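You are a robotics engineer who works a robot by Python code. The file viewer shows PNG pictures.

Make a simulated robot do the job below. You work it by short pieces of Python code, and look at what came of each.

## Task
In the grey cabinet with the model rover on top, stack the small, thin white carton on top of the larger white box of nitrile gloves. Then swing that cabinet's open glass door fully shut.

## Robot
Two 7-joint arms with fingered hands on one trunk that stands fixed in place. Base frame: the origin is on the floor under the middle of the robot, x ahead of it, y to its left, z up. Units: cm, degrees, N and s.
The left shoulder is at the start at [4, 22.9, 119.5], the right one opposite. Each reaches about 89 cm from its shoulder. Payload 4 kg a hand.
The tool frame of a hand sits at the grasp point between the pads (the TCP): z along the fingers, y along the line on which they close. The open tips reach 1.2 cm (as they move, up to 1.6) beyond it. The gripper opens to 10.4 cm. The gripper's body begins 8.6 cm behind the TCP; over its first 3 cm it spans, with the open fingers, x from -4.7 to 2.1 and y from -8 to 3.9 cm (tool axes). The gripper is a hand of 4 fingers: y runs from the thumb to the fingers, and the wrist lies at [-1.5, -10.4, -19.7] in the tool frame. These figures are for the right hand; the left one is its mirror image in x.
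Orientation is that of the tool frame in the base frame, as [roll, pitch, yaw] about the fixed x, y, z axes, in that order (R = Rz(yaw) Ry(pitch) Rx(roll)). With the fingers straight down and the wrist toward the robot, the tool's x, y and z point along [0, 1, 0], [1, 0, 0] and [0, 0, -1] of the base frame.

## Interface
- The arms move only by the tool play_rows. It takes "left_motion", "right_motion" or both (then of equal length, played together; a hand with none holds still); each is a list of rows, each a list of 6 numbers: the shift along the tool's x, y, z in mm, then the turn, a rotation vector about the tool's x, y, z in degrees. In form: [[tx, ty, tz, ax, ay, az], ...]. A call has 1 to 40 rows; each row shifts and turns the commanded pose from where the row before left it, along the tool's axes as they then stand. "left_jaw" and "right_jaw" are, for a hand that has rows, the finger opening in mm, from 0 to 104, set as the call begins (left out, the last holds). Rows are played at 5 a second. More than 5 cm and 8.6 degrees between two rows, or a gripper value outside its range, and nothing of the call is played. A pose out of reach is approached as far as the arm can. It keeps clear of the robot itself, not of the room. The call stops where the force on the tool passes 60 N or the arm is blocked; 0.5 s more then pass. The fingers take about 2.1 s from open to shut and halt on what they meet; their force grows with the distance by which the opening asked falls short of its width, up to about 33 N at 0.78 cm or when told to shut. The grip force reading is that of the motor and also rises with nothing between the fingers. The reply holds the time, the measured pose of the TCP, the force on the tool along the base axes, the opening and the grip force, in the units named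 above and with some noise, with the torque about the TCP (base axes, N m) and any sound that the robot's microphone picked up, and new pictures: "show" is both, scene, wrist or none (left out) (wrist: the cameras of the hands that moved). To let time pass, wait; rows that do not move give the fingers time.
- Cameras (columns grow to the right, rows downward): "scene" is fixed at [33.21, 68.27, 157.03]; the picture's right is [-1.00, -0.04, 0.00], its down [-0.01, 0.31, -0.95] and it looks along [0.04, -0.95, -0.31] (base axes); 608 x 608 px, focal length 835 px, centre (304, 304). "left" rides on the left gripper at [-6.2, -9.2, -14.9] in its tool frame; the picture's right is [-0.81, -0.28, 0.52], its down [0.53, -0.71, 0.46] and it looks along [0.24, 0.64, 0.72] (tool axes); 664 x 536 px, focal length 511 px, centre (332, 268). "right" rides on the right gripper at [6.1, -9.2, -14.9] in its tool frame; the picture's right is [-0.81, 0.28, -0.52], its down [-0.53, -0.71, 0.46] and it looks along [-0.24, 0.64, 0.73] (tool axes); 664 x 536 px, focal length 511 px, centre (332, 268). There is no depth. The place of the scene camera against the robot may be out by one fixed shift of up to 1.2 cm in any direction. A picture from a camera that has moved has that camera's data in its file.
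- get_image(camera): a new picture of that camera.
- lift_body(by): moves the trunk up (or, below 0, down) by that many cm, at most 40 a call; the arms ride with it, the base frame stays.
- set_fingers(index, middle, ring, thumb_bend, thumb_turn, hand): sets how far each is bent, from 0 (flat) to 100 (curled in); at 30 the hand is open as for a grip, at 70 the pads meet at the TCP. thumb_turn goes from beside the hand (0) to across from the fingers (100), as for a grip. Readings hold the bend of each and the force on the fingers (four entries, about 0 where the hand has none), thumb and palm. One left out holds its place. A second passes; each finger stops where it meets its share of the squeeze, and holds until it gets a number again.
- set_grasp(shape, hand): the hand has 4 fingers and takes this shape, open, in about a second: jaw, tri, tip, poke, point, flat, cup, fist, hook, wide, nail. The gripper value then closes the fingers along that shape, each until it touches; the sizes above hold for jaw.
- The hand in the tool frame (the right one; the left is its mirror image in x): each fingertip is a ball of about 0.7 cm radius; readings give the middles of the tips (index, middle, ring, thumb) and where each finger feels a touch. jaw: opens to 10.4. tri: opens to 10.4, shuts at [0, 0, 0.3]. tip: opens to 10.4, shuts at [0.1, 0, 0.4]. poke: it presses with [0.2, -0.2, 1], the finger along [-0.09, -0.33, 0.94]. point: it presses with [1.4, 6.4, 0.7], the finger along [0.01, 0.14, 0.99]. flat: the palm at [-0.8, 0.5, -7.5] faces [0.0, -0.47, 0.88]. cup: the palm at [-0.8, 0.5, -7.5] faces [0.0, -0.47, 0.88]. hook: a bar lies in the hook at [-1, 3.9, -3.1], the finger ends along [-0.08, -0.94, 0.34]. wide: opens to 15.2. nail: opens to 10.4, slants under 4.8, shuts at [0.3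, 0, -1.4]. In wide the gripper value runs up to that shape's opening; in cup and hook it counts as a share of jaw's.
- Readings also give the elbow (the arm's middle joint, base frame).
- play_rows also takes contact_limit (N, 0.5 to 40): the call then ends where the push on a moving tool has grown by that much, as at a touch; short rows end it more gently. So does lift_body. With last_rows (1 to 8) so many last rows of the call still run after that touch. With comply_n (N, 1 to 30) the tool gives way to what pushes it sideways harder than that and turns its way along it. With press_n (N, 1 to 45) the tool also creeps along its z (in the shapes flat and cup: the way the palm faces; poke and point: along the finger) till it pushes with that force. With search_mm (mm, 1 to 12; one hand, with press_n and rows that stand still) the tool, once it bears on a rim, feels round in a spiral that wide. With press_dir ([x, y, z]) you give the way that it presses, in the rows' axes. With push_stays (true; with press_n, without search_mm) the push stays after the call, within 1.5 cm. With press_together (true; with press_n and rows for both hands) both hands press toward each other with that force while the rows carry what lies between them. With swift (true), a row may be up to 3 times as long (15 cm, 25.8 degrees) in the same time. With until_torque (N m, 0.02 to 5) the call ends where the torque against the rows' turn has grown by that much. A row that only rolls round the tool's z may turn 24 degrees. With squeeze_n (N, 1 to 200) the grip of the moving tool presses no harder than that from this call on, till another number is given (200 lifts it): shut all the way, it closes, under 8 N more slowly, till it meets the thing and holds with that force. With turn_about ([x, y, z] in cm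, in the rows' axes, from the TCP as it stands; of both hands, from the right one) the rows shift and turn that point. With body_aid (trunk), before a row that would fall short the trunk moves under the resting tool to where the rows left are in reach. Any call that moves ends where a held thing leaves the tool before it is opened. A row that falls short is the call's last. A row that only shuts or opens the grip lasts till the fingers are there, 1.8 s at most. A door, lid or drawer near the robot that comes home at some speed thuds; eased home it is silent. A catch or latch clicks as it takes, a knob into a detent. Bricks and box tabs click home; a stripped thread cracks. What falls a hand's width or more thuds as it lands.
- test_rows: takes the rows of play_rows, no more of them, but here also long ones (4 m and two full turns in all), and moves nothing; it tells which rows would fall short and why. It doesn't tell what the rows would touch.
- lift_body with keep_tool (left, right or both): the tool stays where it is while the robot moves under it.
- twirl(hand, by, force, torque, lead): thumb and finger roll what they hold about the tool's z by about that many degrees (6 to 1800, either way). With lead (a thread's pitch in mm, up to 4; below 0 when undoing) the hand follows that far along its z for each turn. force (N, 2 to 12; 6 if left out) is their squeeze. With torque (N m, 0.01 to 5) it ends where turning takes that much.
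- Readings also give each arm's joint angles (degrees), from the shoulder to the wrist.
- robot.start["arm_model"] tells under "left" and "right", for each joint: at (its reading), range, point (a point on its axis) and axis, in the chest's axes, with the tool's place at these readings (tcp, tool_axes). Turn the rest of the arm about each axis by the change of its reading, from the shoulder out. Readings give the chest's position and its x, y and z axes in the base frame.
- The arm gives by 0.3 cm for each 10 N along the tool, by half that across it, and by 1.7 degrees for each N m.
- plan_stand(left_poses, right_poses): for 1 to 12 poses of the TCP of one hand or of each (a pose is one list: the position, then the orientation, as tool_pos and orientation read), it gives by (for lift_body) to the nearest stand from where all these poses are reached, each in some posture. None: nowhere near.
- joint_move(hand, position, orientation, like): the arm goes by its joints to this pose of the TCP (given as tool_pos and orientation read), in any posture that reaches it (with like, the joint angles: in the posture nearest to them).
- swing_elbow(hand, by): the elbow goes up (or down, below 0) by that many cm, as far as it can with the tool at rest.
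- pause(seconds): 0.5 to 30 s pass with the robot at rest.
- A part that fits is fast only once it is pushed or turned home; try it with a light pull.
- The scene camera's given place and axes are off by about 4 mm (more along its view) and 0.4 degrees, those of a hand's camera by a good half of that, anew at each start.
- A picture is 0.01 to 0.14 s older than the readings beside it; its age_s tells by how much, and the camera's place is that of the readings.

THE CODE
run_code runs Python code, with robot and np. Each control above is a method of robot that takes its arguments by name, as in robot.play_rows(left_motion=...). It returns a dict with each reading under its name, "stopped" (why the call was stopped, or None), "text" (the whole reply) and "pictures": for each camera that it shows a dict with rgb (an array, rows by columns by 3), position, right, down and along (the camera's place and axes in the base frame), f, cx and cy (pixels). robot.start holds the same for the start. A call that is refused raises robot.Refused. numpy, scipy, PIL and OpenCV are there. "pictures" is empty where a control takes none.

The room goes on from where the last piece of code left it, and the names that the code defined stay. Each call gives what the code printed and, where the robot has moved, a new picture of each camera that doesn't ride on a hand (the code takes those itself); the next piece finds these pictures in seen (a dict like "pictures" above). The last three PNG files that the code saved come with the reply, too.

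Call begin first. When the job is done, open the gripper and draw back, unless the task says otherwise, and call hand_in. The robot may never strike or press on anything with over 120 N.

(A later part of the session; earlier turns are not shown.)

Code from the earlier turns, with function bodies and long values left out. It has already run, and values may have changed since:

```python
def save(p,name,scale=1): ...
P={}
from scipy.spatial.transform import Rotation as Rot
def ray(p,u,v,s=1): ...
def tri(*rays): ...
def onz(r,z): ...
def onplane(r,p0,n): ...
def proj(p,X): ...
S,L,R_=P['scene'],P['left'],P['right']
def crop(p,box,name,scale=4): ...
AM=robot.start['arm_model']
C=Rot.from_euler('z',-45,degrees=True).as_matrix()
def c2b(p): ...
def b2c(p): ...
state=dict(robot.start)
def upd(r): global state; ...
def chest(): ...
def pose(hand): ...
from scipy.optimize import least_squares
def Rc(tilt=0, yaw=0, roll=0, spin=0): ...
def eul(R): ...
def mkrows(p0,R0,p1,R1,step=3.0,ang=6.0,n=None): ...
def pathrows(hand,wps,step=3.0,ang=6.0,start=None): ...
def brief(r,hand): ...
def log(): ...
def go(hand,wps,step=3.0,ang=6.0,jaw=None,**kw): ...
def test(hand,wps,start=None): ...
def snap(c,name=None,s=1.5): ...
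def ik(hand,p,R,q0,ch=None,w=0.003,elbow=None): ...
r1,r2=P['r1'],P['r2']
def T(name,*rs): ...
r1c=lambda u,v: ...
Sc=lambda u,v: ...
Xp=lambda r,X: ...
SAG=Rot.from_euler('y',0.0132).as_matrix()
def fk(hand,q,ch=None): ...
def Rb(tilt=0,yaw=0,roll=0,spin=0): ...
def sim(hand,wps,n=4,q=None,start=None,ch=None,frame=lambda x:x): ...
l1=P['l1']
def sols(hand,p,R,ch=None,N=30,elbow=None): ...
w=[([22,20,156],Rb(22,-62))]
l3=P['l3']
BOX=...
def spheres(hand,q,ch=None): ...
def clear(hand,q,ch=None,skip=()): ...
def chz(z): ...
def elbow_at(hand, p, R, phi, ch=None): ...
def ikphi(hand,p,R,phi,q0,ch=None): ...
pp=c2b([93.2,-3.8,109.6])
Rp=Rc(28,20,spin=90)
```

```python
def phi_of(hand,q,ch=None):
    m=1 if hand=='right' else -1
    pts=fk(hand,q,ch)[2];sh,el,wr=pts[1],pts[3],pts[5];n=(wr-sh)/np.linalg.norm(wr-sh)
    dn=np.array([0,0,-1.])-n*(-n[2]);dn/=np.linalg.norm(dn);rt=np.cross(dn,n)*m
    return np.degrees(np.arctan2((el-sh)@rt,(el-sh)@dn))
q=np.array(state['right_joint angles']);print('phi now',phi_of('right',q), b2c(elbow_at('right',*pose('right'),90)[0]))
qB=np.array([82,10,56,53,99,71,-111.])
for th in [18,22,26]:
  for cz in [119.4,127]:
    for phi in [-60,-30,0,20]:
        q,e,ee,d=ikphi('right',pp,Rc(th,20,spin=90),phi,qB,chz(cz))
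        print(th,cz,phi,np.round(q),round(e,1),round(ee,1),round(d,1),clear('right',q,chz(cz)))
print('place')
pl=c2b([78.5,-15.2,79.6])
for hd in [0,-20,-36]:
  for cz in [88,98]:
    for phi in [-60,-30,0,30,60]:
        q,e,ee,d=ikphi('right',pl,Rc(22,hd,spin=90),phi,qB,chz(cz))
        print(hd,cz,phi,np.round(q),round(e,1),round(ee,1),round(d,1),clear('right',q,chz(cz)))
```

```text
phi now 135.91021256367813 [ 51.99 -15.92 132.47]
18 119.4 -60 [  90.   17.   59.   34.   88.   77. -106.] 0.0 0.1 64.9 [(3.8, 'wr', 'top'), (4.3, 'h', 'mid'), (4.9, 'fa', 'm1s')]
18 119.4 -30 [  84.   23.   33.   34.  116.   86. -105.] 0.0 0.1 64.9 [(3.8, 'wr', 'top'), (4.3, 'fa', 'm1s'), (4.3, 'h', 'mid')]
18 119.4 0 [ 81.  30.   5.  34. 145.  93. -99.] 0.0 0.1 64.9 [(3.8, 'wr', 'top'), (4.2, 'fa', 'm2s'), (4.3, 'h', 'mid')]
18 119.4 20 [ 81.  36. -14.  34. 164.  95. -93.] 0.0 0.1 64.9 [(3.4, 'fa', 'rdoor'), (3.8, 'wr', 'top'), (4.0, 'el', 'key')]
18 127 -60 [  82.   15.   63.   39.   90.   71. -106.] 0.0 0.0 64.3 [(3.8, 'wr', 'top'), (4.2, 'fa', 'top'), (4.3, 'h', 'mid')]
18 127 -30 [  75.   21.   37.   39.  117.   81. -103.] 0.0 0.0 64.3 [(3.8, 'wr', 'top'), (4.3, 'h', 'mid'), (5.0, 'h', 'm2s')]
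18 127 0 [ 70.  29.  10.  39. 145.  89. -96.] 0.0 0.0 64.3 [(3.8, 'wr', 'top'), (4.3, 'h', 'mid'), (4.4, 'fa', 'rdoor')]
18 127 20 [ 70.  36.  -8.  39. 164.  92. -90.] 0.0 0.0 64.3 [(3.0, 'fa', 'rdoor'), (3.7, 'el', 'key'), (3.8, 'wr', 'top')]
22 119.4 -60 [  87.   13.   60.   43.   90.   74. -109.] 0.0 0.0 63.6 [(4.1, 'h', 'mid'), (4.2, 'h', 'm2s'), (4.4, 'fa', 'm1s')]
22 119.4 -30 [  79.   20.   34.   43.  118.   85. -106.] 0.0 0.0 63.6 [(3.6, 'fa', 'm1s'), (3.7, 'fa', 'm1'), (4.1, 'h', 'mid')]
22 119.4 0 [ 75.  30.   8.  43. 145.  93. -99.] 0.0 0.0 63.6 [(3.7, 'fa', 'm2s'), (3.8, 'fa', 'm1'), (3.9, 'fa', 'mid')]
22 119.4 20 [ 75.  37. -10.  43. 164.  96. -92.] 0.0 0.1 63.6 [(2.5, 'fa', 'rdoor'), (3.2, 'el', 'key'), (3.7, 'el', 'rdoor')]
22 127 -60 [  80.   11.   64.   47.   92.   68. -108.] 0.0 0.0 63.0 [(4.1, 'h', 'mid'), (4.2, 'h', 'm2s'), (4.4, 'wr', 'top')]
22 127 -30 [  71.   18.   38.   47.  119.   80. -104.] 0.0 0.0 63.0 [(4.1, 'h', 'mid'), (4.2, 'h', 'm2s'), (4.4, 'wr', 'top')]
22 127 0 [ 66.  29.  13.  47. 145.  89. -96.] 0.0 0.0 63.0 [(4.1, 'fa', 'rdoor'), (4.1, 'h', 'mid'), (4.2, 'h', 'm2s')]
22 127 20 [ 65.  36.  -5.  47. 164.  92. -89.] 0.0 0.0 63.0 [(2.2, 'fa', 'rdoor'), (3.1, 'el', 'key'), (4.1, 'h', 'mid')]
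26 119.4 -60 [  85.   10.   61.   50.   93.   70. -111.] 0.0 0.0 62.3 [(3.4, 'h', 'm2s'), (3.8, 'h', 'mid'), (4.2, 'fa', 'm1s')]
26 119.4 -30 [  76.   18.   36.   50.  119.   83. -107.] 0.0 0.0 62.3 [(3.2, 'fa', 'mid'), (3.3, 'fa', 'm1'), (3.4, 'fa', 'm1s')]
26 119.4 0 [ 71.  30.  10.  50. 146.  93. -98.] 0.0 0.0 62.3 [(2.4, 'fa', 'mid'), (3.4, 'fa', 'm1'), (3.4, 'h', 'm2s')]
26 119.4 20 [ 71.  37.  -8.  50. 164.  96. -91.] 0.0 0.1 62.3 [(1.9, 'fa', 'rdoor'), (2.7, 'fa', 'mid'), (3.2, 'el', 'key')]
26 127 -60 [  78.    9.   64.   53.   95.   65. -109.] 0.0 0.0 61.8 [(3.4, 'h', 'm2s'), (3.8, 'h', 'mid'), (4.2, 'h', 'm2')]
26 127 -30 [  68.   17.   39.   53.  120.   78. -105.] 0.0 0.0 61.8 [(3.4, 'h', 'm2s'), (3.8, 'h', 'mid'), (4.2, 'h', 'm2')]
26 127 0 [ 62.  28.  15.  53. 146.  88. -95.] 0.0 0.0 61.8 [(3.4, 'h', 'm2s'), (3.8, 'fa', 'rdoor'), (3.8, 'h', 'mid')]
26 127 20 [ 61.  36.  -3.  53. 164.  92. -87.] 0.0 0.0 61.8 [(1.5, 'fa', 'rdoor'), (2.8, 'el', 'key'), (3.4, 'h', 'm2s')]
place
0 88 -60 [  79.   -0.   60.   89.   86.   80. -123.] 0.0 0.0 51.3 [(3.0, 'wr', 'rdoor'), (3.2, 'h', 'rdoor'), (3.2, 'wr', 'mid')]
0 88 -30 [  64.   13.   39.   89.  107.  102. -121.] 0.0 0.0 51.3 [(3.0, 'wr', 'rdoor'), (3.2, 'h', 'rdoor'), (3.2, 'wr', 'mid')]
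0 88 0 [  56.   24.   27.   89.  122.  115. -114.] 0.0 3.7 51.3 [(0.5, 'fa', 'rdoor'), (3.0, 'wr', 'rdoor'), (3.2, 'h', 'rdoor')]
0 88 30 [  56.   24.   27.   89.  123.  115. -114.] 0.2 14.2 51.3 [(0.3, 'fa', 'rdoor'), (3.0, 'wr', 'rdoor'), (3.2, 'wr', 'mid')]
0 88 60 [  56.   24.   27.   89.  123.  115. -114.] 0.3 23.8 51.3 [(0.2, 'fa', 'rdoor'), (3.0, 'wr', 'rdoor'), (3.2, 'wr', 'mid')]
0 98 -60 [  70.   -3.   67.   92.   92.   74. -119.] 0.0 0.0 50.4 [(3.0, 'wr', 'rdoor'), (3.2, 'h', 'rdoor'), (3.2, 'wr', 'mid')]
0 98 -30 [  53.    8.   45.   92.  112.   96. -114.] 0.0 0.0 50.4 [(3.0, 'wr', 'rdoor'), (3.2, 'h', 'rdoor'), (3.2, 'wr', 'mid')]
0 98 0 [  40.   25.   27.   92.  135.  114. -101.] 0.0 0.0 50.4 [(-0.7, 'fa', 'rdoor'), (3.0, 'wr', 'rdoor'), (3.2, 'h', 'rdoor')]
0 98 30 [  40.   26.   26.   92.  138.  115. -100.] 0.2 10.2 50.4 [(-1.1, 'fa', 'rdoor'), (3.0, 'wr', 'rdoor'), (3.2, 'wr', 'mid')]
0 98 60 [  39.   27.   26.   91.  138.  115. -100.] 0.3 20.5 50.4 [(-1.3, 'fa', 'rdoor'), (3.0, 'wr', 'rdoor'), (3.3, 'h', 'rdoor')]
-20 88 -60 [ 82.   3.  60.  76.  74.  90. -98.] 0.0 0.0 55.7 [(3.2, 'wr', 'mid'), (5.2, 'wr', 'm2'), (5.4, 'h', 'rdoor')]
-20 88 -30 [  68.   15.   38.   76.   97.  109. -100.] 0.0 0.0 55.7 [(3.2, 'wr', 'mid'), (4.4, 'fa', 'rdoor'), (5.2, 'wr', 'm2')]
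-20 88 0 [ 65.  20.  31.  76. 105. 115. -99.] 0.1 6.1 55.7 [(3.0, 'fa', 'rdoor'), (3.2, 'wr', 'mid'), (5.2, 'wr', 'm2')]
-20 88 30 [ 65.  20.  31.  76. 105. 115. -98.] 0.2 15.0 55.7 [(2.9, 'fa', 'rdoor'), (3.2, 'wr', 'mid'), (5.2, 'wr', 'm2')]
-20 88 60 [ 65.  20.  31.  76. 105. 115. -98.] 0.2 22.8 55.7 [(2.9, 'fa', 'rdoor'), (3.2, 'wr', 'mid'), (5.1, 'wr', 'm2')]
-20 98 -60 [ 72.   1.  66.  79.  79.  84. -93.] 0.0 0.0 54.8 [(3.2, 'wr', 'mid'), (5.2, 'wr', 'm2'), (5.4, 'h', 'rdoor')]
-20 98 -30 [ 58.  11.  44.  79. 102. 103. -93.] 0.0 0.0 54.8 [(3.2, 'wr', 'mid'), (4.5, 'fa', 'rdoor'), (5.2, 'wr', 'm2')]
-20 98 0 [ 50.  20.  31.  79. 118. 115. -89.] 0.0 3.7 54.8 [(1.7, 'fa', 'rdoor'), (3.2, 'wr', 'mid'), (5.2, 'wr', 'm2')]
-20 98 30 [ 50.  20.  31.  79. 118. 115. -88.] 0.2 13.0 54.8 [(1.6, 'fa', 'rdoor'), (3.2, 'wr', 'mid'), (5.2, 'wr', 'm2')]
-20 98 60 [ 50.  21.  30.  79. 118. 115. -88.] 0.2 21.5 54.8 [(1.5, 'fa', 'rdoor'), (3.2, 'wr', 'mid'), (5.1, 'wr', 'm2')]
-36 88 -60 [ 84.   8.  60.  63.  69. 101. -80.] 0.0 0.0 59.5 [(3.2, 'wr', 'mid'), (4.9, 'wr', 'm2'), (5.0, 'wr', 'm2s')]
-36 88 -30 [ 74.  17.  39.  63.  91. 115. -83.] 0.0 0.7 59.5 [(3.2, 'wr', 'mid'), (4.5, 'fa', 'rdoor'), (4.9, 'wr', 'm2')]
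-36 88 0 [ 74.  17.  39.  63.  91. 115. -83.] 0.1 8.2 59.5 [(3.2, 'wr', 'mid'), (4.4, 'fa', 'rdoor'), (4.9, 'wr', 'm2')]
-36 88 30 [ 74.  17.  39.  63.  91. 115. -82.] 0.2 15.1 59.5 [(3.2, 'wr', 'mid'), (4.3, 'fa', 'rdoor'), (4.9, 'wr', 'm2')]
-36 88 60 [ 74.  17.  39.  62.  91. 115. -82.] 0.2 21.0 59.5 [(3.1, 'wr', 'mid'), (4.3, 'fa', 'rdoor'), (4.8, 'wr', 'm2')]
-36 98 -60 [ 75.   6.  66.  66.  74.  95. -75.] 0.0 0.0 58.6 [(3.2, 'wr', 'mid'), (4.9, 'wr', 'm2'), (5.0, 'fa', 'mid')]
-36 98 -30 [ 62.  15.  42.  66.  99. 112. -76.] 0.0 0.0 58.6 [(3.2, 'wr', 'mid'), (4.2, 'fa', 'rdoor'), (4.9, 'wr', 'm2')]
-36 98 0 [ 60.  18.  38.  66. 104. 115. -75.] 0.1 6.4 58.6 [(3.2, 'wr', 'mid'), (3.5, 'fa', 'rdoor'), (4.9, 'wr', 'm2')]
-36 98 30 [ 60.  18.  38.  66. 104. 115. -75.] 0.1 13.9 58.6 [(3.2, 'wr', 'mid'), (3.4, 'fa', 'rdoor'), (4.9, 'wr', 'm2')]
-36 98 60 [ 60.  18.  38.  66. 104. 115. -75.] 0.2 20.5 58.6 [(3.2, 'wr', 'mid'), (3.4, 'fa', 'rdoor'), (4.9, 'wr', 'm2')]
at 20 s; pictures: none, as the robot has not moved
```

```python
import time
_M={}
for h in['left','right']:
    m=AM[h];ax=np.array(m['axis'],float);ax/=np.linalg.norm(ax,axis=1)[:,None]
    K=np.array([[[0,-a[2],a[1]],[a[2],0,-a[0]],[-a[1],a[0],0]] for a in ax])
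    _M[h]=(np.array(m['point'],float),ax,K,K@K,np.array(m['at'],float),np.array(m['tcp'],float),np.array(m['tool_axes'],float).T)
def fk(hand,q,ch=None):
    pt,ax,K,K2,at,tcp,TA=_M[hand];cp,cR=ch or chest()
    Rm=SAG@cR;t=SAG@cp;d=np.radians(np.asarray(q)-at);Rs=np.eye(3)+np.sin(d)[:,None,None]*K+(1-np.cos(d))[:,None,None]*K2
    pts=np.zeros((7,3))
    for i in range(7):
        pts[i]=Rm@pt[i]+t;Rm=Rm@Rs[i];t=pts[i]-Rm@pt[i]
    return Rm@tcp+t,Rm@TA,pts,None
HS=[('h',[-1.5,-6.5,-14.5],4.3),('h',[-1.3,-2,-11],3.8),('h',[-1.2,2,-8],3.5),('th',[0,-5,-8],2.6),('cam',[6.3,-9.8,-15.6],2.8),
('thm',[0,-5.3,-3.5],1.5),('tht',[.3,-4.6,.2],.9),('ixt',[.2,4.6,.2],.9),('ixm',[.3,5.5,-3.5],1.3),('ring',[-2.8,2.5,-4],1.8)]
HSP=np.array([s[1] for s in HS],float);FA=[(7,3.5),(13,7),(15.5,7.6),(18,7),(25,3.5)]
SN=['ua','ua','el']+['fa']*5+['wr']+[s[0] for s in HS];SR=np.array([4.2,4.2,6]+[r for d,r in FA]+[5.8]+[s[2] for s in HS]);FD=np.array([d for d,r in FA])
def sph(hand,q,ch=None):
    t,R,pts,_=fk(hand,q,ch);sh,el,wr=pts[1],pts[3],pts[5];f=(el-wr)/np.linalg.norm(el-wr)
    return np.vstack([sh+(el-sh)*.5,sh+(el-sh)*.75,el,wr+FD[:,None]*f,wr,t+(HSP*[1 if hand=='right' else -1,1,1])@R.T]),t,R
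def dists(hand,q,ch=None):
    s,t,R=sph(hand,q,ch);p=s@C
    lo=np.array([b[0] for b in BOX.values()]);hi=np.array([b[1] for b in BOX.values()])
    e=np.maximum(lo[None]-p[:,None],p[:,None]-hi[None])
    D=np.linalg.norm(np.maximum(e,0),axis=2)+np.minimum(e.max(axis=2),0)-SR[:,None]
    cp=(ch or chest())[0]
    z=np.clip(s[:,2],0,cp[2]+22);ds=np.linalg.norm(s-np.c_[np.full(len(s),1.),np.zeros(len(s)),z],axis=1)-15-SR;ds[:2]+=5
    return np.c_[D,ds],t,R
def clear(hand,q,ch=None,n=3):
    D=dists(hand,q,ch)[0];names=list(BOX)+['self'];res=[];sn=set()
    for k in np.argsort(D,axis=None):
        i,j=divmod(k,D.shape[1])
        if (SN[i],names[j]) not in sn: sn.add((SN[i],names[j]));res.append('%s/%s %.1f'%(SN[i],names[j],D[i,j]))
        if len(res)==n:break
    return ', '.join(res)
def optpath(hand,Q,ch,margin=6,wc=3.,extra=None,nfev=40):
    from scipy.sparse import lil_matrix
    Q=np.array(Q,float);N=len(Q);rg=np.array(AM[hand]['range'],float)
    ne=len(extra(1,*fk(hand,Q[1],ch)[:2])) if extra else 0
    nr=len(SR)+7+ne
    def f(x):
        QQ=np.vstack([Q[0],x.reshape(-1,7),Q[-1]]);out=[]
        for i in range(1,N-1):
            D,t,R=dists(hand,QQ[i],ch)
            out+=[wc*np.sqrt((np.maximum(0,margin-D)**4).sum(1)+1e-9)/margin,0.3*np.maximum(0,10-np.minimum(QQ[i]-rg[:,0],rg[:,1]-QQ[i]))]
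            if extra:out.append(extra(i,t,R))
        out.append(0.15*np.diff(QQ,axis=0).ravel())
        return np.concatenate(out)
    Sp=lil_matrix(((N-2)*nr+(N-1)*7,(N-2)*7))
    for i in range(N-2):
        Sp[i*nr:(i+1)*nr,i*7:i*7+7]=1
        for k in range(7): Sp[(N-2)*nr+i*7+k,i*7+k]=1;Sp[(N-2)*nr+(i+1)*7+k,i*7+k]=1
    s=least_squares(f,Q[1:-1].ravel(),jac_sparsity=Sp,max_nfev=nfev)
    return np.vstack([Q[0],s.x.reshape(-1,7),Q[-1]])
def showpath(hand,Q,ch):
    for i,q in enumerate(Q):
        t,R,pts,_=fk(hand,q,ch)
        print(i,np.round(q).astype(int),'tcp',np.round(b2c(t),1),'z',np.round(b2c(R[:,2]),2),'el',np.round(b2c(pts[3])),clear(hand,q,ch))
def lin(qs,n):
    return np.vstack([np.linspace(a,b,n,endpoint=False) for a,b in zip(qs[:-1],qs[1:])]+[qs[-1]])
ch=chz(124)
q=qB;QS=[]
for p,th,hd,phi in [([91,-5,112],25,18,-45),([83,-6,116],42,12,-40),([70,-2,120],55,12,-35),([54,2,122],65,10,-30)]:
    q,e,ee,d=ikphi('right',c2b(p),Rc(th,hd,spin=90),phi,q,ch);QS.append(q);print(np.round(q),e,ee,clear('right',q,ch))
t0=time.time()
Qin=optpath('right',lin(QS[::-1],4),ch,margin=5);showpath('right',Qin,ch);print(time.time()-t0)
Q0=optpath('right',lin([np.array(state['right_joint angles']),QS[-1]],14),ch,margin=8);showpath('right',Q0,ch)
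```

```text
[  75.   11.   50.   60.  106.   78. -113.] 0.00045762855722484154 0.030802252675110605 ixt/mid 2.0, tht/mid 2.0, wr/top 2.5
[  63.   -2.   45.   96.  113.   78. -115.] 0.00018243983709979197 0.01948174161004681 tht/m2s 1.7, wr/top 2.0, thm/m2s 2.3
[  52.  -17.   32.  125.  110.   81. -116.] 0.00014285151909478486 0.01643564762198784 h/rdoor 3.2, cam/top 3.2, ixm/rdoor 4.2
[  33.  -23.   -3.  144.   89.   93. -105.] 0.3856714353733707 6.489817945007226 el/self 5.0, ua/self 7.5, fa/self 7.6
0 [  33  -23   -3  144   89   93 -105] tcp [ 54.2   2.3 122.1] z [ 0.89  0.15 -0.43] el [24. 11. 99.] el/self 5.0, ua/self 7.5, fa/self 7.6
1 [  36  -15    0  135   90   90 -106] tcp [ 59.    2.2 123.7] z [ 0.91  0.   -0.41] el [29.  9. 98.] fa/ldoor 8.3, wr/ldoor 8.7, el/self 8.9
2 [  38  -12    4  127   91   87 -106] tcp [ 62.6   2.8 124. ] z [ 0.9  -0.06 -0.43] el [31.  9. 99.] wr/ldoor 7.3, fa/ldoor 7.6, cam/ldoor 8.7
3 [  41  -10    7  120   92   84 -106] tcp [ 66.3   3.2 123.9] z [ 0.88 -0.11 -0.46] el [ 33.   9. 100.] wr/ldoor 6.3, fa/ldoor 7.2, cam/ldoor 7.4
4 [  43   -8   11  113   93   82 -107] tcp [ 70.1   3.2 123.5] z [ 0.86 -0.16 -0.49] el [ 35.   9. 101.] cam/top 5.1, wr/ldoor 5.8, cam/lwall 5.8
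5 [  46   -6   15  106   94   79 -107] tcp [ 73.9   2.8 122.6] z [ 0.83 -0.2  -0.52] el [ 37.   8. 102.] cam/top 4.6, tht/m1s 4.7, cam/lwall 4.9
6 [  49   -3   18   99   95   76 -107] tcp [ 77.6   2.  122.7] z [ 0.81 -0.22 -0.54] el [ 39.   8. 103.] cam/top 4.6, tht/m1s 4.6, wr/lwall 5.2
7 [  53   -2   22   92   96   74 -107] tcp [ 81.    1.8 121.8] z [ 0.78 -0.2  -0.59] el [ 41.   8. 105.] thm/m1s 4.7, wr/top 4.7, cam/top 4.8
8 [  57   -1   26   85   98   72 -108] tcp [ 84.2   1.6 120.4] z [ 0.75 -0.18 -0.64] el [ 42.   8. 107.] wr/top 4.6, thm/m1s 4.6, tht/m2s 4.7
9 [  61    1   30   79  100   71 -108] tcp [ 86.9   1.5 118.6] z [ 0.7  -0.13 -0.7 ] el [ 44.   8. 109.] wr/top 4.5, fa/mid 4.5, tht/m2 4.7
10 [  65    3   35   72  101   71 -109] tcp [ 89.2   0.7 117. ] z [ 0.64 -0.08 -0.76] el [ 45.   8. 111.] fa/mid 4.3, wr/top 4.3, thm/m2 4.5
11 [  69    7   41   66  103   71 -110] tcp [ 91.3  -3.5 115.2] z [ 0.57 -0.05 -0.82] el [ 47.   6. 113.] wr/top 3.9, tht/mid 4.1, fa/mid 4.4
12 [  75   11   50   60  106   78 -113] tcp [ 91.  -5. 112.] z [ 0.4   0.13 -0.91] el [ 49.   5. 117.] ixt/mid 2.0, tht/mid 2.0, wr/top 2.5
1.4695994853973389
0 [ -8 145  37 123 -79 104 -58] tcp [ 52.1   4.9 130.6] z [ 0.24 -0.12 -0.96] el [ 38. -20. 152.] ixm/top 6.9, cam/ldoor 6.9, ixt/top 8.9
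1 [ -6 134  36 125 -67 103 -62] tcp [ 48.4   2.2 126.1] z [-0.11 -0.04 -0.99] el [ 41. -25. 149.] h/top 10.4, cam/ldoor 10.8, ixm/top 11.9
2 [ -5 122  35 127 -55 102 -65] tcp [ 43.5   0.7 123.3] z [-0.44  0.05 -0.9 ] el [ 43. -29. 144.] fa/rdoor 11.6, el/rdoor 13.1, fa/top 13.6
3 [ -3 111  34 130 -43 101 -68] tcp [ 38.1  -0.3 122.6] z [-0.72  0.1  -0.69] el [ 45. -32. 138.] fa/rdoor 9.7, el/rdoor 11.4, fa/top 11.4
4 [ -1 100  34 132 -32 100 -72] tcp [ 33.   -1.5 123.7] z [-0.91  0.1  -0.41] el [ 46. -34. 131.] fa/rdoor 8.5, fa/top 10.2, el/rdoor 10.3
5 [  0  88  33 134 -20 100 -75] tcp [ 28.9  -3.5 126.3] z [-0.99  0.01 -0.1 ] el [ 46. -35. 125.] fa/rdoor 7.8, fa/key 9.5, el/rdoor 9.9
6 [  2  77  32 136  -8  99 -78] tcp [ 26.4  -6.6 129.6] z [-0.97 -0.15  0.18] el [ 46. -34. 118.] fa/key 6.5, fa/rdoor 7.7, wr/rdoor 9.2
7 [ -5  52  20 138   4  98 -82] tcp [ 28.9  -9.5 129.7] z [-0.59 -0.4   0.71] el [ 40. -31. 103.] fa/key 6.4, wr/key 7.3, wr/rdoor 8.9
8 [  1  41  16 135  16  97 -85] tcp [ 33.9 -12.3 131.7] z [-0.32 -0.62  0.72] el [ 39. -27.  99.] fa/key 7.6, wr/key 8.0, wr/rdoor 9.0
9 [  7  31  13 134  27  96 -88] tcp [ 38.5 -15.2 131.5] z [-0.03 -0.81  0.58] el [ 37. -21.  95.] fa/key 10.3, wr/key 10.8, wr/rdoor 11.3
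10 [ 13  20   9 134  39  95 -91] tcp [ 43.5 -16.5 129.4] z [ 0.26 -0.9   0.34] el [ 36. -14.  93.] thm/key 11.7, th/key 12.4, tht/key 12.7
11 [ 19  10   5 134  51  94 -95] tcp [ 48.5 -15.  126.4] z [ 0.54 -0.84  0.06] el [34. -7. 93.] tht/key 7.4, thm/key 8.9, tht/rdoor 9.2
12 [ 24  -1   2 134  64  94 -98] tcp [ 53.1 -10.4 123. ] z [ 0.75 -0.62 -0.22] el [31. -0. 94.] tht/rdoor 7.6, tht/key 7.8, ixt/key 8.5
13 [  29  -12   -1  136   76   93 -102] tcp [ 55.6  -3.4 121.3] z [ 0.87 -0.27 -0.41] el [29.  6. 96.] el/self 7.4, ixt/rdoor 7.5, ixt/key 7.7
14 [  33  -23   -3  144   89   93 -105] tcp [ 54.2   2.3 122.1] z [ 0.89  0.15 -0.43] el [24. 11. 99.] el/self 5.0, ua/self 7.5, fa/self 7.6
at 20 s; pictures: none, as the robot has not moved
```

```python
qpre=Qin[2].copy()
def ex(i,t,R):
    tc=b2c(t);z=b2c(R[:,2])
    return np.array([0.5*max(0,45-tc[0]),20*max(0,0.15-z[0])])
Q0=optpath('right',lin([np.array(state['right_joint angles']),np.array([0,100,30,125,-30,50,-70.]),np.array([20,40,10,125,40,50,-90.]),qpre],5),ch,margin=8,extra=ex,nfev=80);showpath('right',Q0,ch)
print()
ql=np.array(state['left_joint angles'])
for q in sols('left',[48,45,112],Rb(45,15),N=10): print(np.round(q),fk('left',q)[2][3])
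w=[([30,38,155],Rb(35,-10)),([50,46,140],Rb(45,15)),([52,46,112],Rb(45,15))]
test('left',w);sim('left',w)
```

```text
0 [ -8 145  37 123 -79 104 -58] tcp [ 52.1   4.9 130.6] z [ 0.24 -0.12 -0.96] el [ 38. -20. 152.] ixm/top 6.9, cam/ldoor 6.9, ixt/top 8.9
1 [  2 139  31 120 -69  93 -46] tcp [ 51.8   6.1 132.3] z [ 0.14  0.3  -0.94] el [ 37. -26. 151.] ixm/top 7.2, h/top 9.0, ixt/top 9.3
2 [ 10 138  25 116 -60  81 -35] tcp [ 52.2   8.1 136.1] z [ 0.13  0.64 -0.76] el [ 35. -29. 151.] ixm/top 7.3, ixt/top 8.4, h/top 9.0
3 [ 15 137  17 112 -48  68 -27] tcp [ 53.2  10.2 139.3] z [ 0.13  0.86 -0.49] el [ 34. -31. 150.] ixm/top 7.5, ixt/top 8.0, h/top 8.6
4 [ 18 134  11 111 -33  55 -22] tcp [ 53.8  12.4 141.9] z [ 0.13  0.98 -0.17] el [ 35. -33. 148.] ixm/top 8.4, ixt/top 8.5, h/top 8.7
5 [ 20 128   8 113 -17  43 -20] tcp [ 52.2  14.5 144.4] z [0.13 0.98 0.14] el [ 36. -34. 145.] cam/rdoor 7.4, wr/rdoor 7.9, cam/top 8.6
6 [ 23 120   8 119   0  33 -23] tcp [ 48.3  15.2 147.8] z [0.12 0.92 0.38] el [ 39. -36. 141.] cam/top 6.9, wr/rdoor 8.3, ixt/ldoor 8.4
7 [ 19 105   3 129  15  29 -28] tcp [ 45.3  16.7 140.8] z [0.13 0.9  0.41] el [ 44. -36. 134.] cam/top 6.9, ixt/ldoor 7.1, fa/rdoor 7.7
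8 [ 16  91   1 133  27  28 -38] tcp [ 43.3  16.5 139. ] z [0.14 0.84 0.52] el [ 46. -35. 126.] fa/rdoor 6.6, fa/key 6.6, ixt/ldoor 7.5
9 [  4  60  -9 135  37  36 -48] tcp [ 44.2  16.4 129.7] z [0.35 0.74 0.57] el [ 44. -30. 106.] fa/key 6.5, ixt/ldoor 8.6, tht/ldoor 9.1
10 [  9  47  -8 134  46  44 -58] tcp [ 46.3  11.5 135.7] z [0.45 0.45 0.77] el [ 42. -25. 101.] fa/key 8.9, fa/rdoor 10.2, fa/mid 12.4
11 [ 14  34  -7 134  54  53 -67] tcp [ 49.5   5.5 138.5] z [0.6  0.11 0.79] el [ 40. -19.  97.] tht/top 10.3, cam/ldoor 11.0, fa/key 12.1
12 [ 19  22  -5 133  63  62 -77] tcp [ 53.3   0.3 137.4] z [ 0.77 -0.17  0.61] el [ 38. -12.  94.] tht/top 7.4, thm/top 10.1, cam/ldoor 10.5
13 [ 24   9  -4 131  72  71 -87] tcp [ 57.6  -2.1 132.9] z [ 0.91 -0.31  0.26] el [35. -5. 94.] tht/top 7.4, ixt/top 7.4, ixt/rdoor 8.6
14 [ 30  -3  -1 129  82  79 -96] tcp [ 61.2  -0.3 127.4] z [ 0.96 -0.25 -0.13] el [33.  3. 95.] ixt/rdoor 7.3, ixt/top 7.4, wr/ldoor 7.9
15 [  38  -12    4  127   91   87 -106] tcp [ 62.6   2.8 124. ] z [ 0.9  -0.06 -0.43] el [31.  9. 99.] wr/ldoor 7.3, fa/ldoor 7.6, cam/ldoor 8.7

[-47.  71.  54. 141.  15. -54.  68.] [  0.02  56.15 111.89]
[  42.   -8.   52.  141. -164.   96.  141.] [29.7  20.17 94.78]
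[-66.  74.  69. 141.  11. -52.  77.] [ -0.31  56.73 115.67]
[-48.  71.  54. 141.  15. -54.  68.] [ -0.01  56.2  112.11]
[ 16. 122. -36. 141. -11. -52. 128.] [  3.59  53.06 136.15]
[ 82. 105. -85. 141.   6. -51.  88.] [ -0.28  56.92 120.59]
[ 71. 105. -75. 141.   5. -50.  92.] [ -0.14  56.84 122.35]
[ 26.   7.  41. 141.  23. -88. -17.] [22.11 28.9  89.65]
every row is in reach
left fingertips at the last pose, as now bent (base frame): [[56.1, 46.9, 115.9], [55.8, 48.6, 115.9], [55.1, 50.1, 116.3], [47.9, 45.3, 107.7]]
[ 148.   53.  -53.   85.  125. -103.   20.] 0.0 el [ 16.26  49.07 139.28] wr [ 13.34  38.85 169.14]
[ 150.   58.  -55.   87.  116. -105.   22.] 0.0 el [ 14.56  50.71 137.84] wr [ 11.72  40.93 167.85]
[ 151.   62.  -58.   90.  106. -106.   23.] 0.0 el [ 13.26  51.96 136.44] wr [ 10.78  42.23 166.5 ]
[ 152.   65.  -60.   92.   95. -106.   25.] 0.0 el [ 12.35  52.91 135.13] wr [ 10.69  42.92 165.16]
[146.  72. -63. 101.  89. -98.  27.] 0.0 el [ 12.09  54.67 131.31] wr [ 14.85  42.75 160.55]
[140.  77. -67. 108.  81. -90.  30.] 0.0 el [ 11.52  55.77 128.19] wr [ 19.28  42.51 155.91]
[134.  80. -71. 113.  70. -81.  36.] 0.0 el [ 11.12  56.36 125.96] wr [ 24.    42.22 151.24]
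[128.  82. -77. 115.  58. -74.  43.] 0.0 el [ 11.38  56.54 124.65] wr [ 29.01  41.93 146.56]
[122.  89. -82. 124.  51. -67.  50.] 0.0 el [  8.33  57.26 121.65] wr [ 29.51  41.93 139.56]
[117.  95. -88. 130.  41. -60.  58.] 0.0 el [  5.62  57.44 119.55] wr [ 30.01  41.93 132.56]
[112.  98. -97. 133.  27. -54.  68.] 0.0 el [  3.79  57.38 118.33] wr [ 30.51  41.93 125.56]
[ 108.   99. -107.  133.   10.  -50.   81.] 0.0 el [  3.32  57.33 117.81] wr [ 31.01  41.93 118.56]
at 20 s; pictures: scene
```

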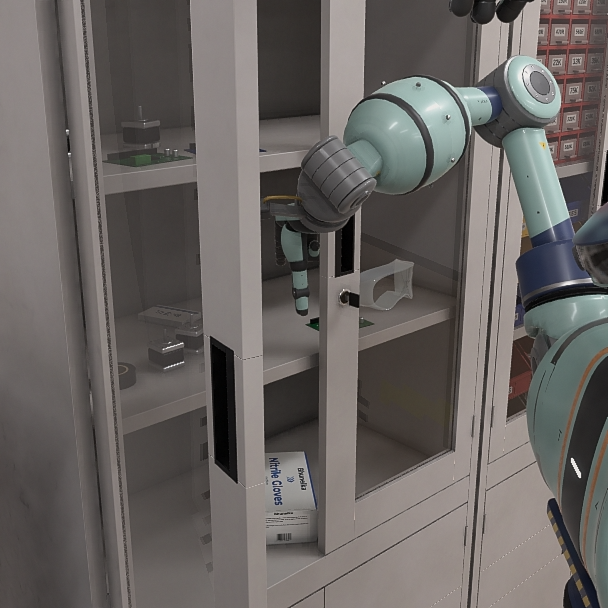

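```python
w=[([30,38,155],Rb(35,-10)),([46,50,140],Rb(35,20)),([46,52,118],Rb(30,25))]
test('left',w)
r=go('left',w[:2],step=4,ang=7)
l4=snap('left','l4')
```

```text
every row is in reach
left fingertips at the last pose, as now bent (base frame): [[50.7, 54.0, 120.7], [50.1, 55.6, 120.7], [49.3, 57.0, 121.1], [41.2, 50.2, 114.9]]
t 23.7 stopped None | cab [ -3.37  68.11 139.84] base [ 45.78  50.54 139.84] ori [145.0, 0.0, 110.3] F [-0.4, -0.1, -0.3] open 10.37 gf 0.1
   q [130.4, 81.7, -72.4, 109.0, 64.4, -88.1, 36.0] elbow cab [-33.57  46.56 125.2 ] chest [1.7, -0.09, 119.28] ff [0.1, 0.0, 0.0, 0.0, 0.0, 0.0]
    ["left joints allow a turn about the tool's z of: [140.0, -50.0]"]
at 24 s; pictures: scene, l4.png
```

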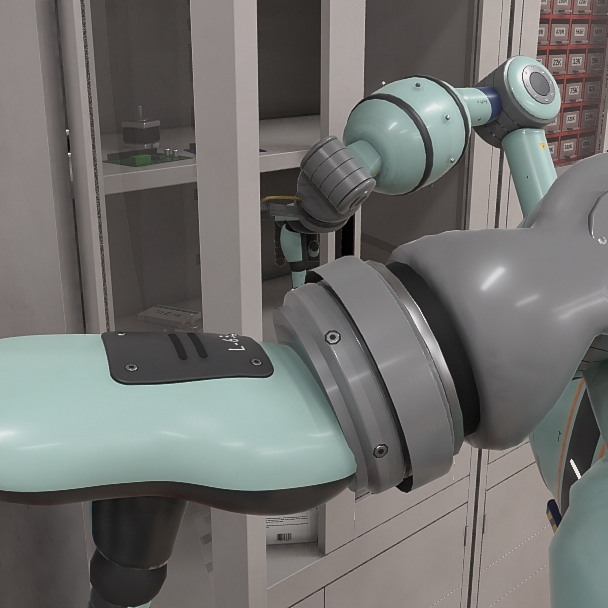

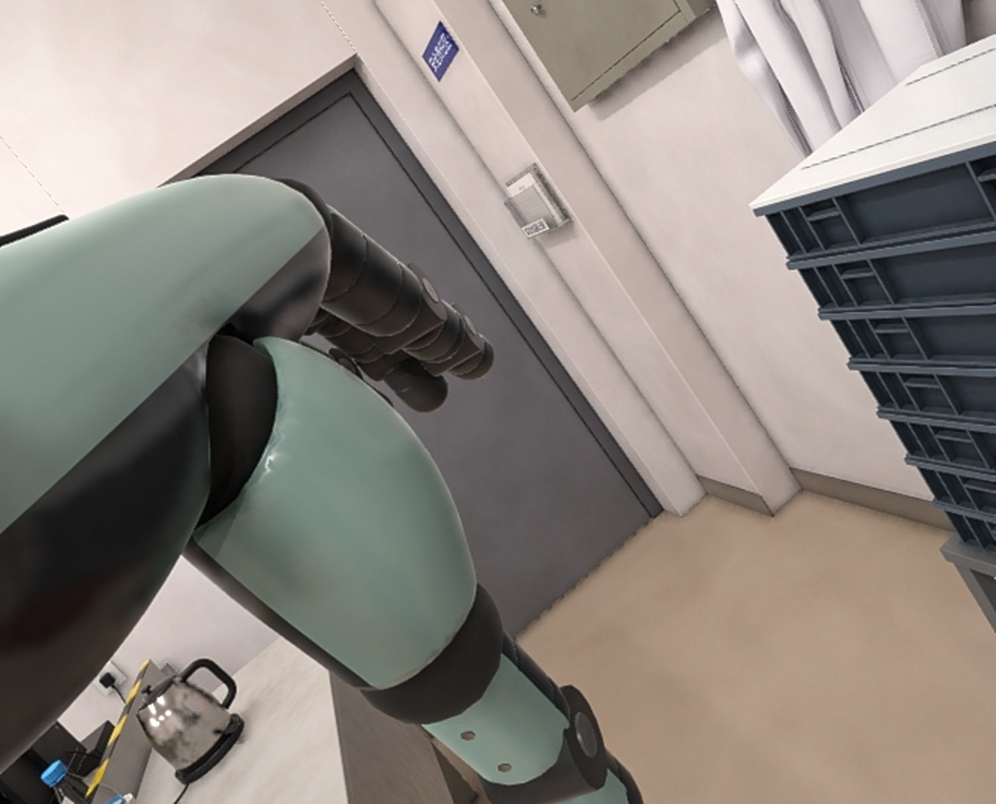

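```python
r=go('left',[([44,52,108],Rb(15,15))],step=4,ang=7)
l5=snap('left','l5')
```

```text
t 26.3 stopped None | cab [ -5.53  67.36 108.19] base [ 43.72  51.54 108.19] ori [165.0, -0.2, 105.1] F [-0.5, -0.5, -0.2] open 10.37 gf 0.0
   q [111.0, 106.8, -95.8, 126.3, 62.3, -61.8, 39.3] elbow cab [-41.68  38.32 116.68] chest [1.52, 0.04, 119.36] ff [0.0, 0.1, 0.0, 0.0, 0.0, 0.0]
    ["left joints allow a turn about the tool's z of: [200.0, -130.0]"]
at 26 s; pictures: scene, l5.png
```

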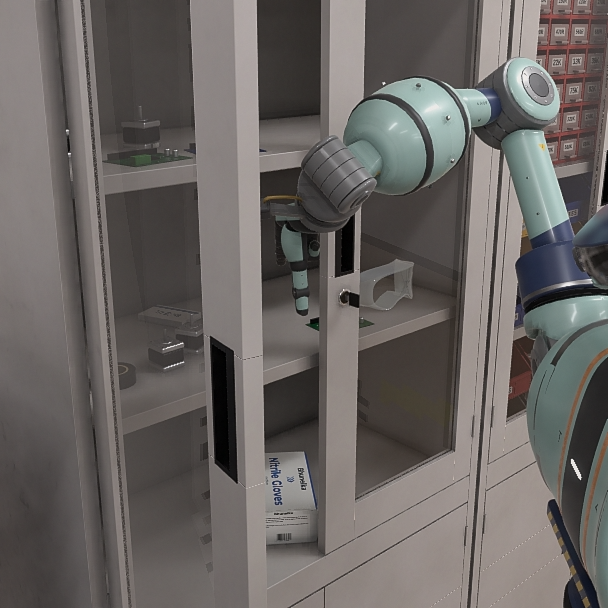

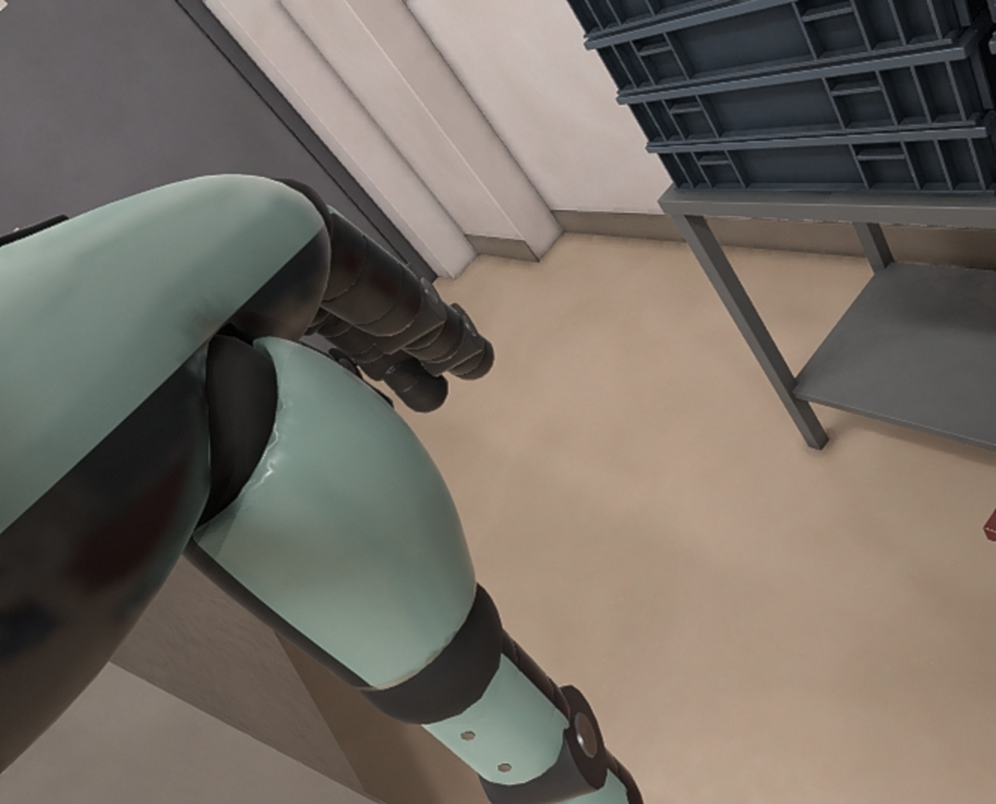

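```python
print(tri(ray(l5,984,528,1.5),ray(l1,728,660,1.5)))
r=upd(robot.set_grasp(shape='tip',hand='right'))
r=upd(robot.lift_body(by=4.6));brief(r,'right')
def jm(hand,q,tol=12):
    t,R,_,_=fk(hand,q)
    r=upd(robot.joint_move(hand=hand,position=[float(x) for x in t],orientation=eul(R),like=[float(x) for x in q]))
    qa=np.array(state[hand+'_joint angles']);log()
    print('t',r['time_s'],r['stopped'],'dq',np.round(qa-q),'tcp',b2c(pose(hand)[0]),'F',state[hand+'_force'],'|',clear(hand,qa))
    return r['stopped'] is None and np.abs(qa-q).max()<tol
for q in Q0[1:5]:
    if not jm('right',q):break
```

```text
(array([69.29, 41.75, 65.68]), [0.15, 0.15])
t 28.4 stopped None | cab [ 52.01   4.91 130.65] base [ 40.25 -33.31 130.65] ori [164.7, 0.0, 17.1] F [0.3, 0.5, 0.3] open 10.39 gf 0.0
   q [-7.9, 144.3, 37.1, 123.0, -78.8, 104.6, -58.4] elbow cab [ 36.82 -22.28 152.14] chest [1.6, 0.07, 123.98] ff [0.0, 0.1, 0.0, 0.0, 0.0, 0.0]
t 29.4 None dq [-2. -2.  2. -0. -1.  2.  1.] tcp [ 51.92   6.3  132.52] F [-0.8, 0.2, -0.4] | ixm/top 7.1, h/top 8.9, ixt/top 9.2
t 30.9 None dq [-5. -6.  9.  0. -5.  7.  4.] tcp [ 52.24   7.99 136.22] F [-0.1, 0.3, 0.5] | ixm/top 7.4, ixt/top 8.5, h/top 9.1
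t 32.1 None dq [-0. -0.  1. -0. -0.  1.  0.] tcp [ 53.2   10.42 139.55] F [0.0, -0.7, 0.3] | ixm/top 7.4, ixt/top 7.9, h/top 8.6
t 33.1 None dq [-0. -1.  1. -0. -1.  1.  1.] tcp [ 53.85  12.4  141.94] F [-0.9, 0.4, -0.7] | ixm/top 8.1, ixt/top 8.3, h/top 8.5
at 33 s; pictures: scene
```

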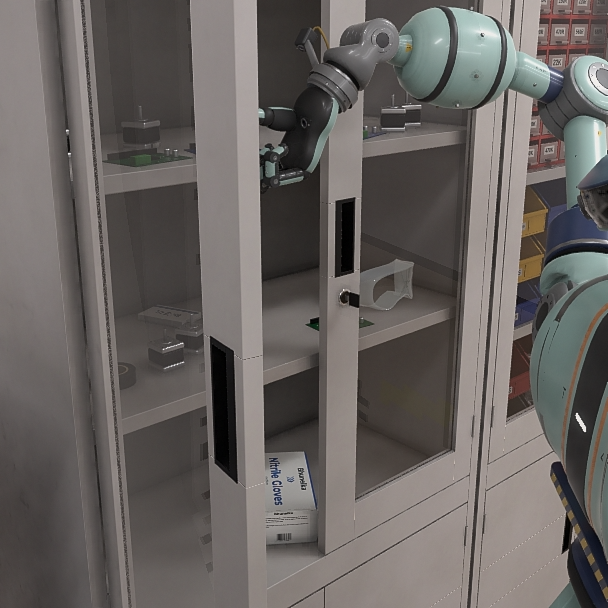

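```python
QQ=[Q0[5],Q0[6],Q0[7],Q0[8],(Q0[8]+Q0[9])/2,Q0[9],Q0[10]]
for a,b in zip([Q0[4]]+QQ[:-1],QQ): print(clear('right',(a+b)/2),'|',clear('right',b))
for q in QQ:
    if not jm('right',q,15):break
```

```text
cam/rdoor 8.1, wr/rdoor 8.8, h/top 9.8 | cam/rdoor 7.4, wr/rdoor 7.8, cam/top 8.5
cam/top 7.4, cam/rdoor 7.8, wr/rdoor 8.0 | cam/top 6.9, wr/rdoor 8.3, ixt/ldoor 8.4
cam/top 5.0, ixt/ldoor 7.6, wr/rdoor 7.8 | cam/top 6.9, ixt/ldoor 7.1, fa/rdoor 7.6
fa/rdoor 6.8, ixt/ldoor 7.2, wr/top 8.1 | fa/rdoor 6.5, fa/key 6.6, ixt/ldoor 7.5
fa/key 3.3, fa/rdoor 5.9, ixt/ldoor 7.7 | fa/key 2.4, fa/rdoor 6.2, ixt/ldoor 8.0
fa/key 3.5, fa/rdoor 7.3, ixt/ldoor 8.3 | fa/key 6.4, ixt/ldoor 8.6, tht/ldoor 9.1
fa/key 7.5, fa/rdoor 9.6, tht/ldoor 10.9 | fa/key 8.8, fa/rdoor 10.2, fa/mid 12.3
t 34.5 None dq [ 0.  1. -2. -0.  3. -1. -2.] tcp [ 52.37  14.51 144.61] F [0.0, 0.2, 0.4] | cam/rdoor 7.2, wr/rdoor 7.7, cam/top 8.6
t 35.6 None dq [ 0.  1. -1. -0.  2. -0. -2.] tcp [ 48.42  15.22 147.81] F [0.9, -0.6, -0.3] | cam/top 7.1, ixt/ldoor 8.3, wr/rdoor 8.4
t 37.4 None dq [ -1.  15.  -8.  -0.  28.   8. -25.] tcp [ 45.25  16.74 141.07] F [0.1, 0.0, -0.1] | cam/top 6.7, ixt/ldoor 6.9, wr/top 7.9
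at 37 s; pictures: scene
```

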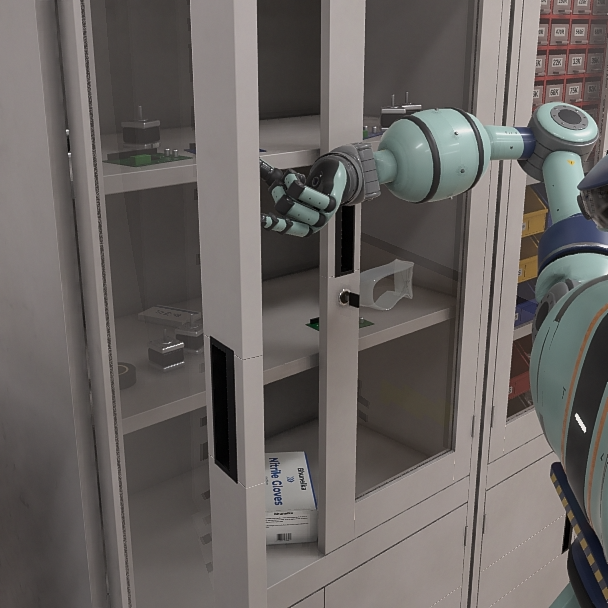

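```python
p0,R0=pose('right');q0=np.array(state['right_joint angles']);print(q0,phi_of('right',q0),b2c(fk('right',q0)[2][5]))
for dp in [[0,0,0],[-4,-1,0],[-3,0,-4]]:
    q=q0;print(dp)
    for phi in [110,90,70,50,30,10,-10]:
        q,e,ee,d=ikphi('right',p0+c2b(dp),R0,phi,q);print(' ',phi,np.round(q),round(e,1),round(ee,1),round(d,1),np.round(b2c(fk('right',q)[2][3])),clear('right',q))
```

```text
[ 17.7 120.3  -4.2 128.1  43.2  37.6 -53.6] 109.6064758804257 [ 50.25  -4.84 139.26]
[0, 0, 0]
  110 [ 18. 121.  -5. 128.  44.  38. -54.] 0.0 0.0 34.4 [ 40. -35. 142.] cam/top 6.8, ixt/ldoor 7.1, wr/top 8.0
  90 [ 18. 103.   5. 128.  11.  29. -24.] 0.0 0.0 34.4 [ 44. -35. 133.] cam/top 6.8, ixt/ldoor 7.1, fa/rdoor 7.4
  70 [-66.  92.  97. 128. -20.  30.   5.] 0.0 2.2 34.4 [ 47. -34. 126.] fa/rdoor 6.0, cam/top 6.8, ixt/ldoor 7.1
  50 [-66.  92.  97. 128. -20.  30.   5.] 0.0 11.9 34.4 [ 47. -34. 126.] fa/rdoor 5.9, cam/top 6.8, ixt/ldoor 7.0
  30 [-66.  92.  97. 128. -20.  30.   5.] 0.1 21.3 34.4 [ 47. -34. 126.] fa/rdoor 5.9, cam/top 6.7, ixt/ldoor 7.0
  10 [-66.  92.  97. 128. -20.  30.   5.] 0.1 30.0 34.4 [ 47. -34. 126.] fa/rdoor 5.9, cam/top 6.7, ixt/ldoor 6.9
  -10 [-66.  93.  97. 128. -20.  30.   5.] 0.2 37.8 34.4 [ 47. -33. 126.] fa/rdoor 5.9, cam/top 6.7, ixt/ldoor 6.9
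[-4, -1, 0]
  110 [ 26. 123.  -9. 135.  49.  35. -57.] 0.0 0.0 30.8 [ 37. -36. 142.] ixt/ldoor 8.1, cam/top 10.7, ixm/ldoor 10.7
  90 [ 31. 105.  -4. 135.  14.  25. -24.] 0.0 0.0 30.8 [ 43. -37. 133.] ixt/ldoor 8.1, fa/rdoor 10.3, cam/top 10.7
  70 [ 36.  87.  -0. 135. -31.  28.  19.] 0.0 0.0 30.8 [ 47. -34. 125.] ixt/ldoor 8.1, fa/rdoor 8.1, el/rdoor 9.3
  50 [ 40.  70.   5. 135. -57.  41.  44.] 0.0 0.0 30.8 [ 50. -28. 117.] fa/key 5.4, el/rdoor 6.3, fa/rdoor 6.6
  30 [ 45.  52.  10. 135. -70.  59.  55.] 0.0 0.0 30.8 [ 51. -20. 111.] el/key 2.8, fa/key 3.1, el/rdoor 4.9
  10 [ 50.  35.  16. 135. -78.  77.  60.] 0.0 0.0 30.8 [ 51. -10. 108.] fa/key 4.9, el/rdoor 5.6, el/key 5.9
  -10 [ 57.  18.  22. 135. -84.  96.  63.] 0.0 0.0 30.8 [ 49.  -0. 108.] ixt/ldoor 8.1, fa/key 9.3, fa/rdoor 9.8
[-3, 0, -4]
  110 [ 20. 119. -10. 137.  49.  33. -64.] 0.0 0.0 30.1 [ 40. -35. 140.] ixt/ldoor 7.1, ixm/ldoor 9.7, tht/ldoor 10.2
  90 [ 29. 101.  -9. 137.  11.  23. -29.] 0.0 0.0 30.1 [ 44. -36. 131.] ixt/ldoor 7.1, fa/rdoor 9.0, ixm/ldoor 9.7
  70 [ 170.   92. -143.  137.  -23.   25.    4.] 0.0 3.0 30.1 [ 46. -35. 124.] ixt/ldoor 7.1, fa/rdoor 7.9, fa/key 8.1
  50 [ 170.   93. -143.  137.  -24.   25.    5.] 0.2 13.0 30.1 [ 46. -35. 124.] ixt/ldoor 7.2, fa/rdoor 7.9, fa/key 8.0
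  30 [ 170.   93. -143.  137.  -25.   25.    5.] 0.3 22.6 30.1 [ 46. -35. 124.] ixt/ldoor 7.3, fa/rdoor 7.9, fa/key 8.0
  10 [ 170.   93. -143.  137.  -25.   25.    6.] 0.3 31.7 30.1 [ 46. -35. 124.] ixt/ldoor 7.3, fa/rdoor 7.9, fa/key 7.9
  -10 [ 170.   93. -143.  137.  -25.   25.    5.] 0.3 39.9 30.1 [ 46. -35. 124.] ixt/ldoor 7.3, fa/rdoor 7.9, fa/key 8.0
at 37 s; pictures: none, as the robot has not moved
```

```python
def minc(hand,q,ch=None): return dists(hand,q,ch)[0].min()
res=[]
for a1 in [10,20,30]:
 for a4 in [132,138]:
  qa=np.array([a1,120,-4,a4,50,50,-60.])
  for b1 in [-20,-10,0,10,20]:
   for b3 in [-30,-20,-10,0,10]:
    for b4 in [130,138]:
     for b2 in [45,55]:
      qb=np.array([b1,b2,b3,b4,60,60,-70.])
      res.append((min(minc('right',x) for x in lin([q0,qa,qb],8)),qa,qb))
res.sort(key=lambda x:-x[0])
for c,qa,qb in res[:8]:print(round(c,1),qa,qb,phi_of('right',qb))
c,qa,qb=res[0]
showpath('right',lin([q0,qa,qb],5),None)
t,R,_,_=fk('right',qb);ph=phi_of('right',qb)
for d in [-30,-15,15,30]:
    q,e,ee,_=ikphi('right',t,R,ph+d,qb);print(d,np.round(q),clear('right',q))
```

```text
4.2 [ 10. 120.  -4. 138.  50.  50. -60.] [-20.  55. -20. 138.  60.  60. -70.] 70.09702099037828
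4.2 [ 10. 120.  -4. 138.  50.  50. -60.] [-10.  55. -30. 138.  60.  60. -70.] 67.12032397505213
4.2 [ 20. 120.  -4. 138.  50.  50. -60.] [-20.  55. -30. 138.  60.  60. -70.] 70.23676911985714
4.1 [ 20. 120.  -4. 138.  50.  50. -60.] [-20.  45. -20. 138.  60.  60. -70.] 55.45034819426548
4.1 [ 20. 120.  -4. 138.  50.  50. -60.] [-10.  45. -30. 138.  60.  60. -70.] 52.042384382401174
4.1 [ 30. 120.  -4. 138.  50.  50. -60.] [-20.  45. -30. 138.  60.  60. -70.] 51.942104259451966
4.0 [ 10. 120.  -4. 138.  50.  50. -60.] [-20.  55. -30. 138.  60.  60. -70.] 70.23676911985714
4.0 [ 10. 120.  -4. 138.  50.  50. -60.] [  0.  45. -30. 138.  60.  60. -70.] 52.10872851091213
0 [ 18 120  -4 128  43  38 -54] tcp [ 45.3  16.9 141. ] z [0.13 0.9  0.41] el [ 40. -35. 141.] cam/top 6.7, ixt/ldoor 6.9, wr/top 7.9
1 [ 16 120  -4 130  45  40 -55] tcp [ 43.3  17.1 139.7] z [0.08 0.91 0.4 ] el [ 40. -34. 141.] ixt/ldoor 7.0, cam/top 8.4, wr/top 8.6
2 [ 15 120  -4 132  46  43 -56] tcp [ 41.3  17.1 138.6] z [0.03 0.92 0.39] el [ 41. -34. 141.] ixt/ldoor 7.3, wr/top 9.3, tht/ldoor 9.3
3 [ 13 120  -4 134  47  45 -57] tcp [ 39.3  16.9 137.6] z [-0.01  0.92  0.39] el [ 41. -34. 141.] ixt/ldoor 7.7, tht/ldoor 9.1, fa/rdoor 10.1
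4 [ 12 120  -4 136  49  48 -59] tcp [ 37.4  16.7 136.8] z [-0.05  0.92  0.39] el [ 41. -33. 141.] ixt/ldoor 8.2, tht/ldoor 9.1, fa/rdoor 10.3
5 [ 10 120  -4 138  50  50 -60] tcp [ 35.6  16.3 136.2] z [-0.09  0.91  0.4 ] el [ 42. -33. 141.] ixt/ldoor 8.8, tht/ldoor 9.3, fa/rdoor 10.5
6 [  4 107  -7 138  52  52 -62] tcp [ 38.4  15.4 134. ] z [0.03 0.87 0.49] el [ 45. -34. 134.] fa/rdoor 7.9, fa/key 8.1, ixt/ldoor 9.6
7 [ -2  94 -10 138  54  54 -64] tcp [ 41.2  14.4 130.8] z [0.19 0.82 0.54] el [ 47. -34. 126.] fa/key 4.0, fa/rdoor 7.4, el/rdoor 9.6
8 [ -8  81 -14 138  56  56 -66] tcp [ 43.6  13.3 126.7] z [0.37 0.76 0.53] el [ 46. -35. 118.] fa/key 5.3, fa/rdoor 9.0, el/rdoor 10.7
9 [-14  68 -17 138  58  58 -68] tcp [ 45.2  11.9 121.9] z [0.56 0.7  0.45] el [ 42. -35. 110.] fa/key 10.8, fa/rdoor 12.7, ixt/ldoor 13.1
10 [-20  55 -20 138  60  60 -70] tcp [ 45.8  10.4 116.5] z [0.72 0.61 0.32] el [ 36. -35. 104.] ixt/ldoor 14.7, tht/ldoor 15.0, wr/self 15.5
-30 [-27.  29.  -2. 138.  34.  38. -44.] fa/self 12.1, ixt/ldoor 14.7, tht/ldoor 15.0
-15 [-25.  42.  -9. 138.  50.  48. -60.] ixt/ldoor 14.7, tht/ldoor 15.0, fa/self 15.3
15 [ -6.  67. -39. 138.  67.  73. -77.] el/rdoor 13.9, fa/key 14.4, ixt/ldoor 14.7
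30 [ 28.  74. -78. 138.  72.  86. -82.] el/rdoor 8.8, fa/key 10.5, el/key 11.3
at 37 s; pictures: none, as the robot has not moved
```

```python
qa=np.array([14,120,-4,137,50,50,-60.]);qb=np.array([-18,47,-22,137,60,60,-70.])
print(min(minc('right',x) for x in lin([q0,qa,qb],16)))
if jm('right',qa,20):
    print(min(minc('right',x) for x in lin([np.array(state['right_joint angles']),qb],16)))
    jm('right',qb,20)
print(state['right_joint angles'])
```

```text
3.554755918643851
t 38.4 None dq [ 0. -4.  2.  0. -3. -4.  3.] tcp [ 35.59  15.9  138.75] F [0.1, -0.2, -1.2] | ixt/ldoor 9.2, tht/ldoor 9.9, fa/rdoor 10.4
3.5950901812141804
Traceback (most recent call last):
  File "code27", line 6, in <module>
    jm('right',qb,20)
    ~~^^^^^^^^^^^^^^^
  File "code23", line 7, in jm
    r=upd(robot.joint_move(hand=hand,position=[float(x) for x in t],orientation=eul(R),like=[float(x) for x in q]))
          ~~~~~~~~~~~~~~~~^^^^^^^^^^^^^^^^^^^^^^^^^^^^^^^^^^^^^^^^^^^^^^^^^^^^^^^^^^^^^^^^^^^^^^^^^^^^^^^^^^^^^^^^
Refused: it found no way there; nothing moved
at 38 s; pictures: scene
```

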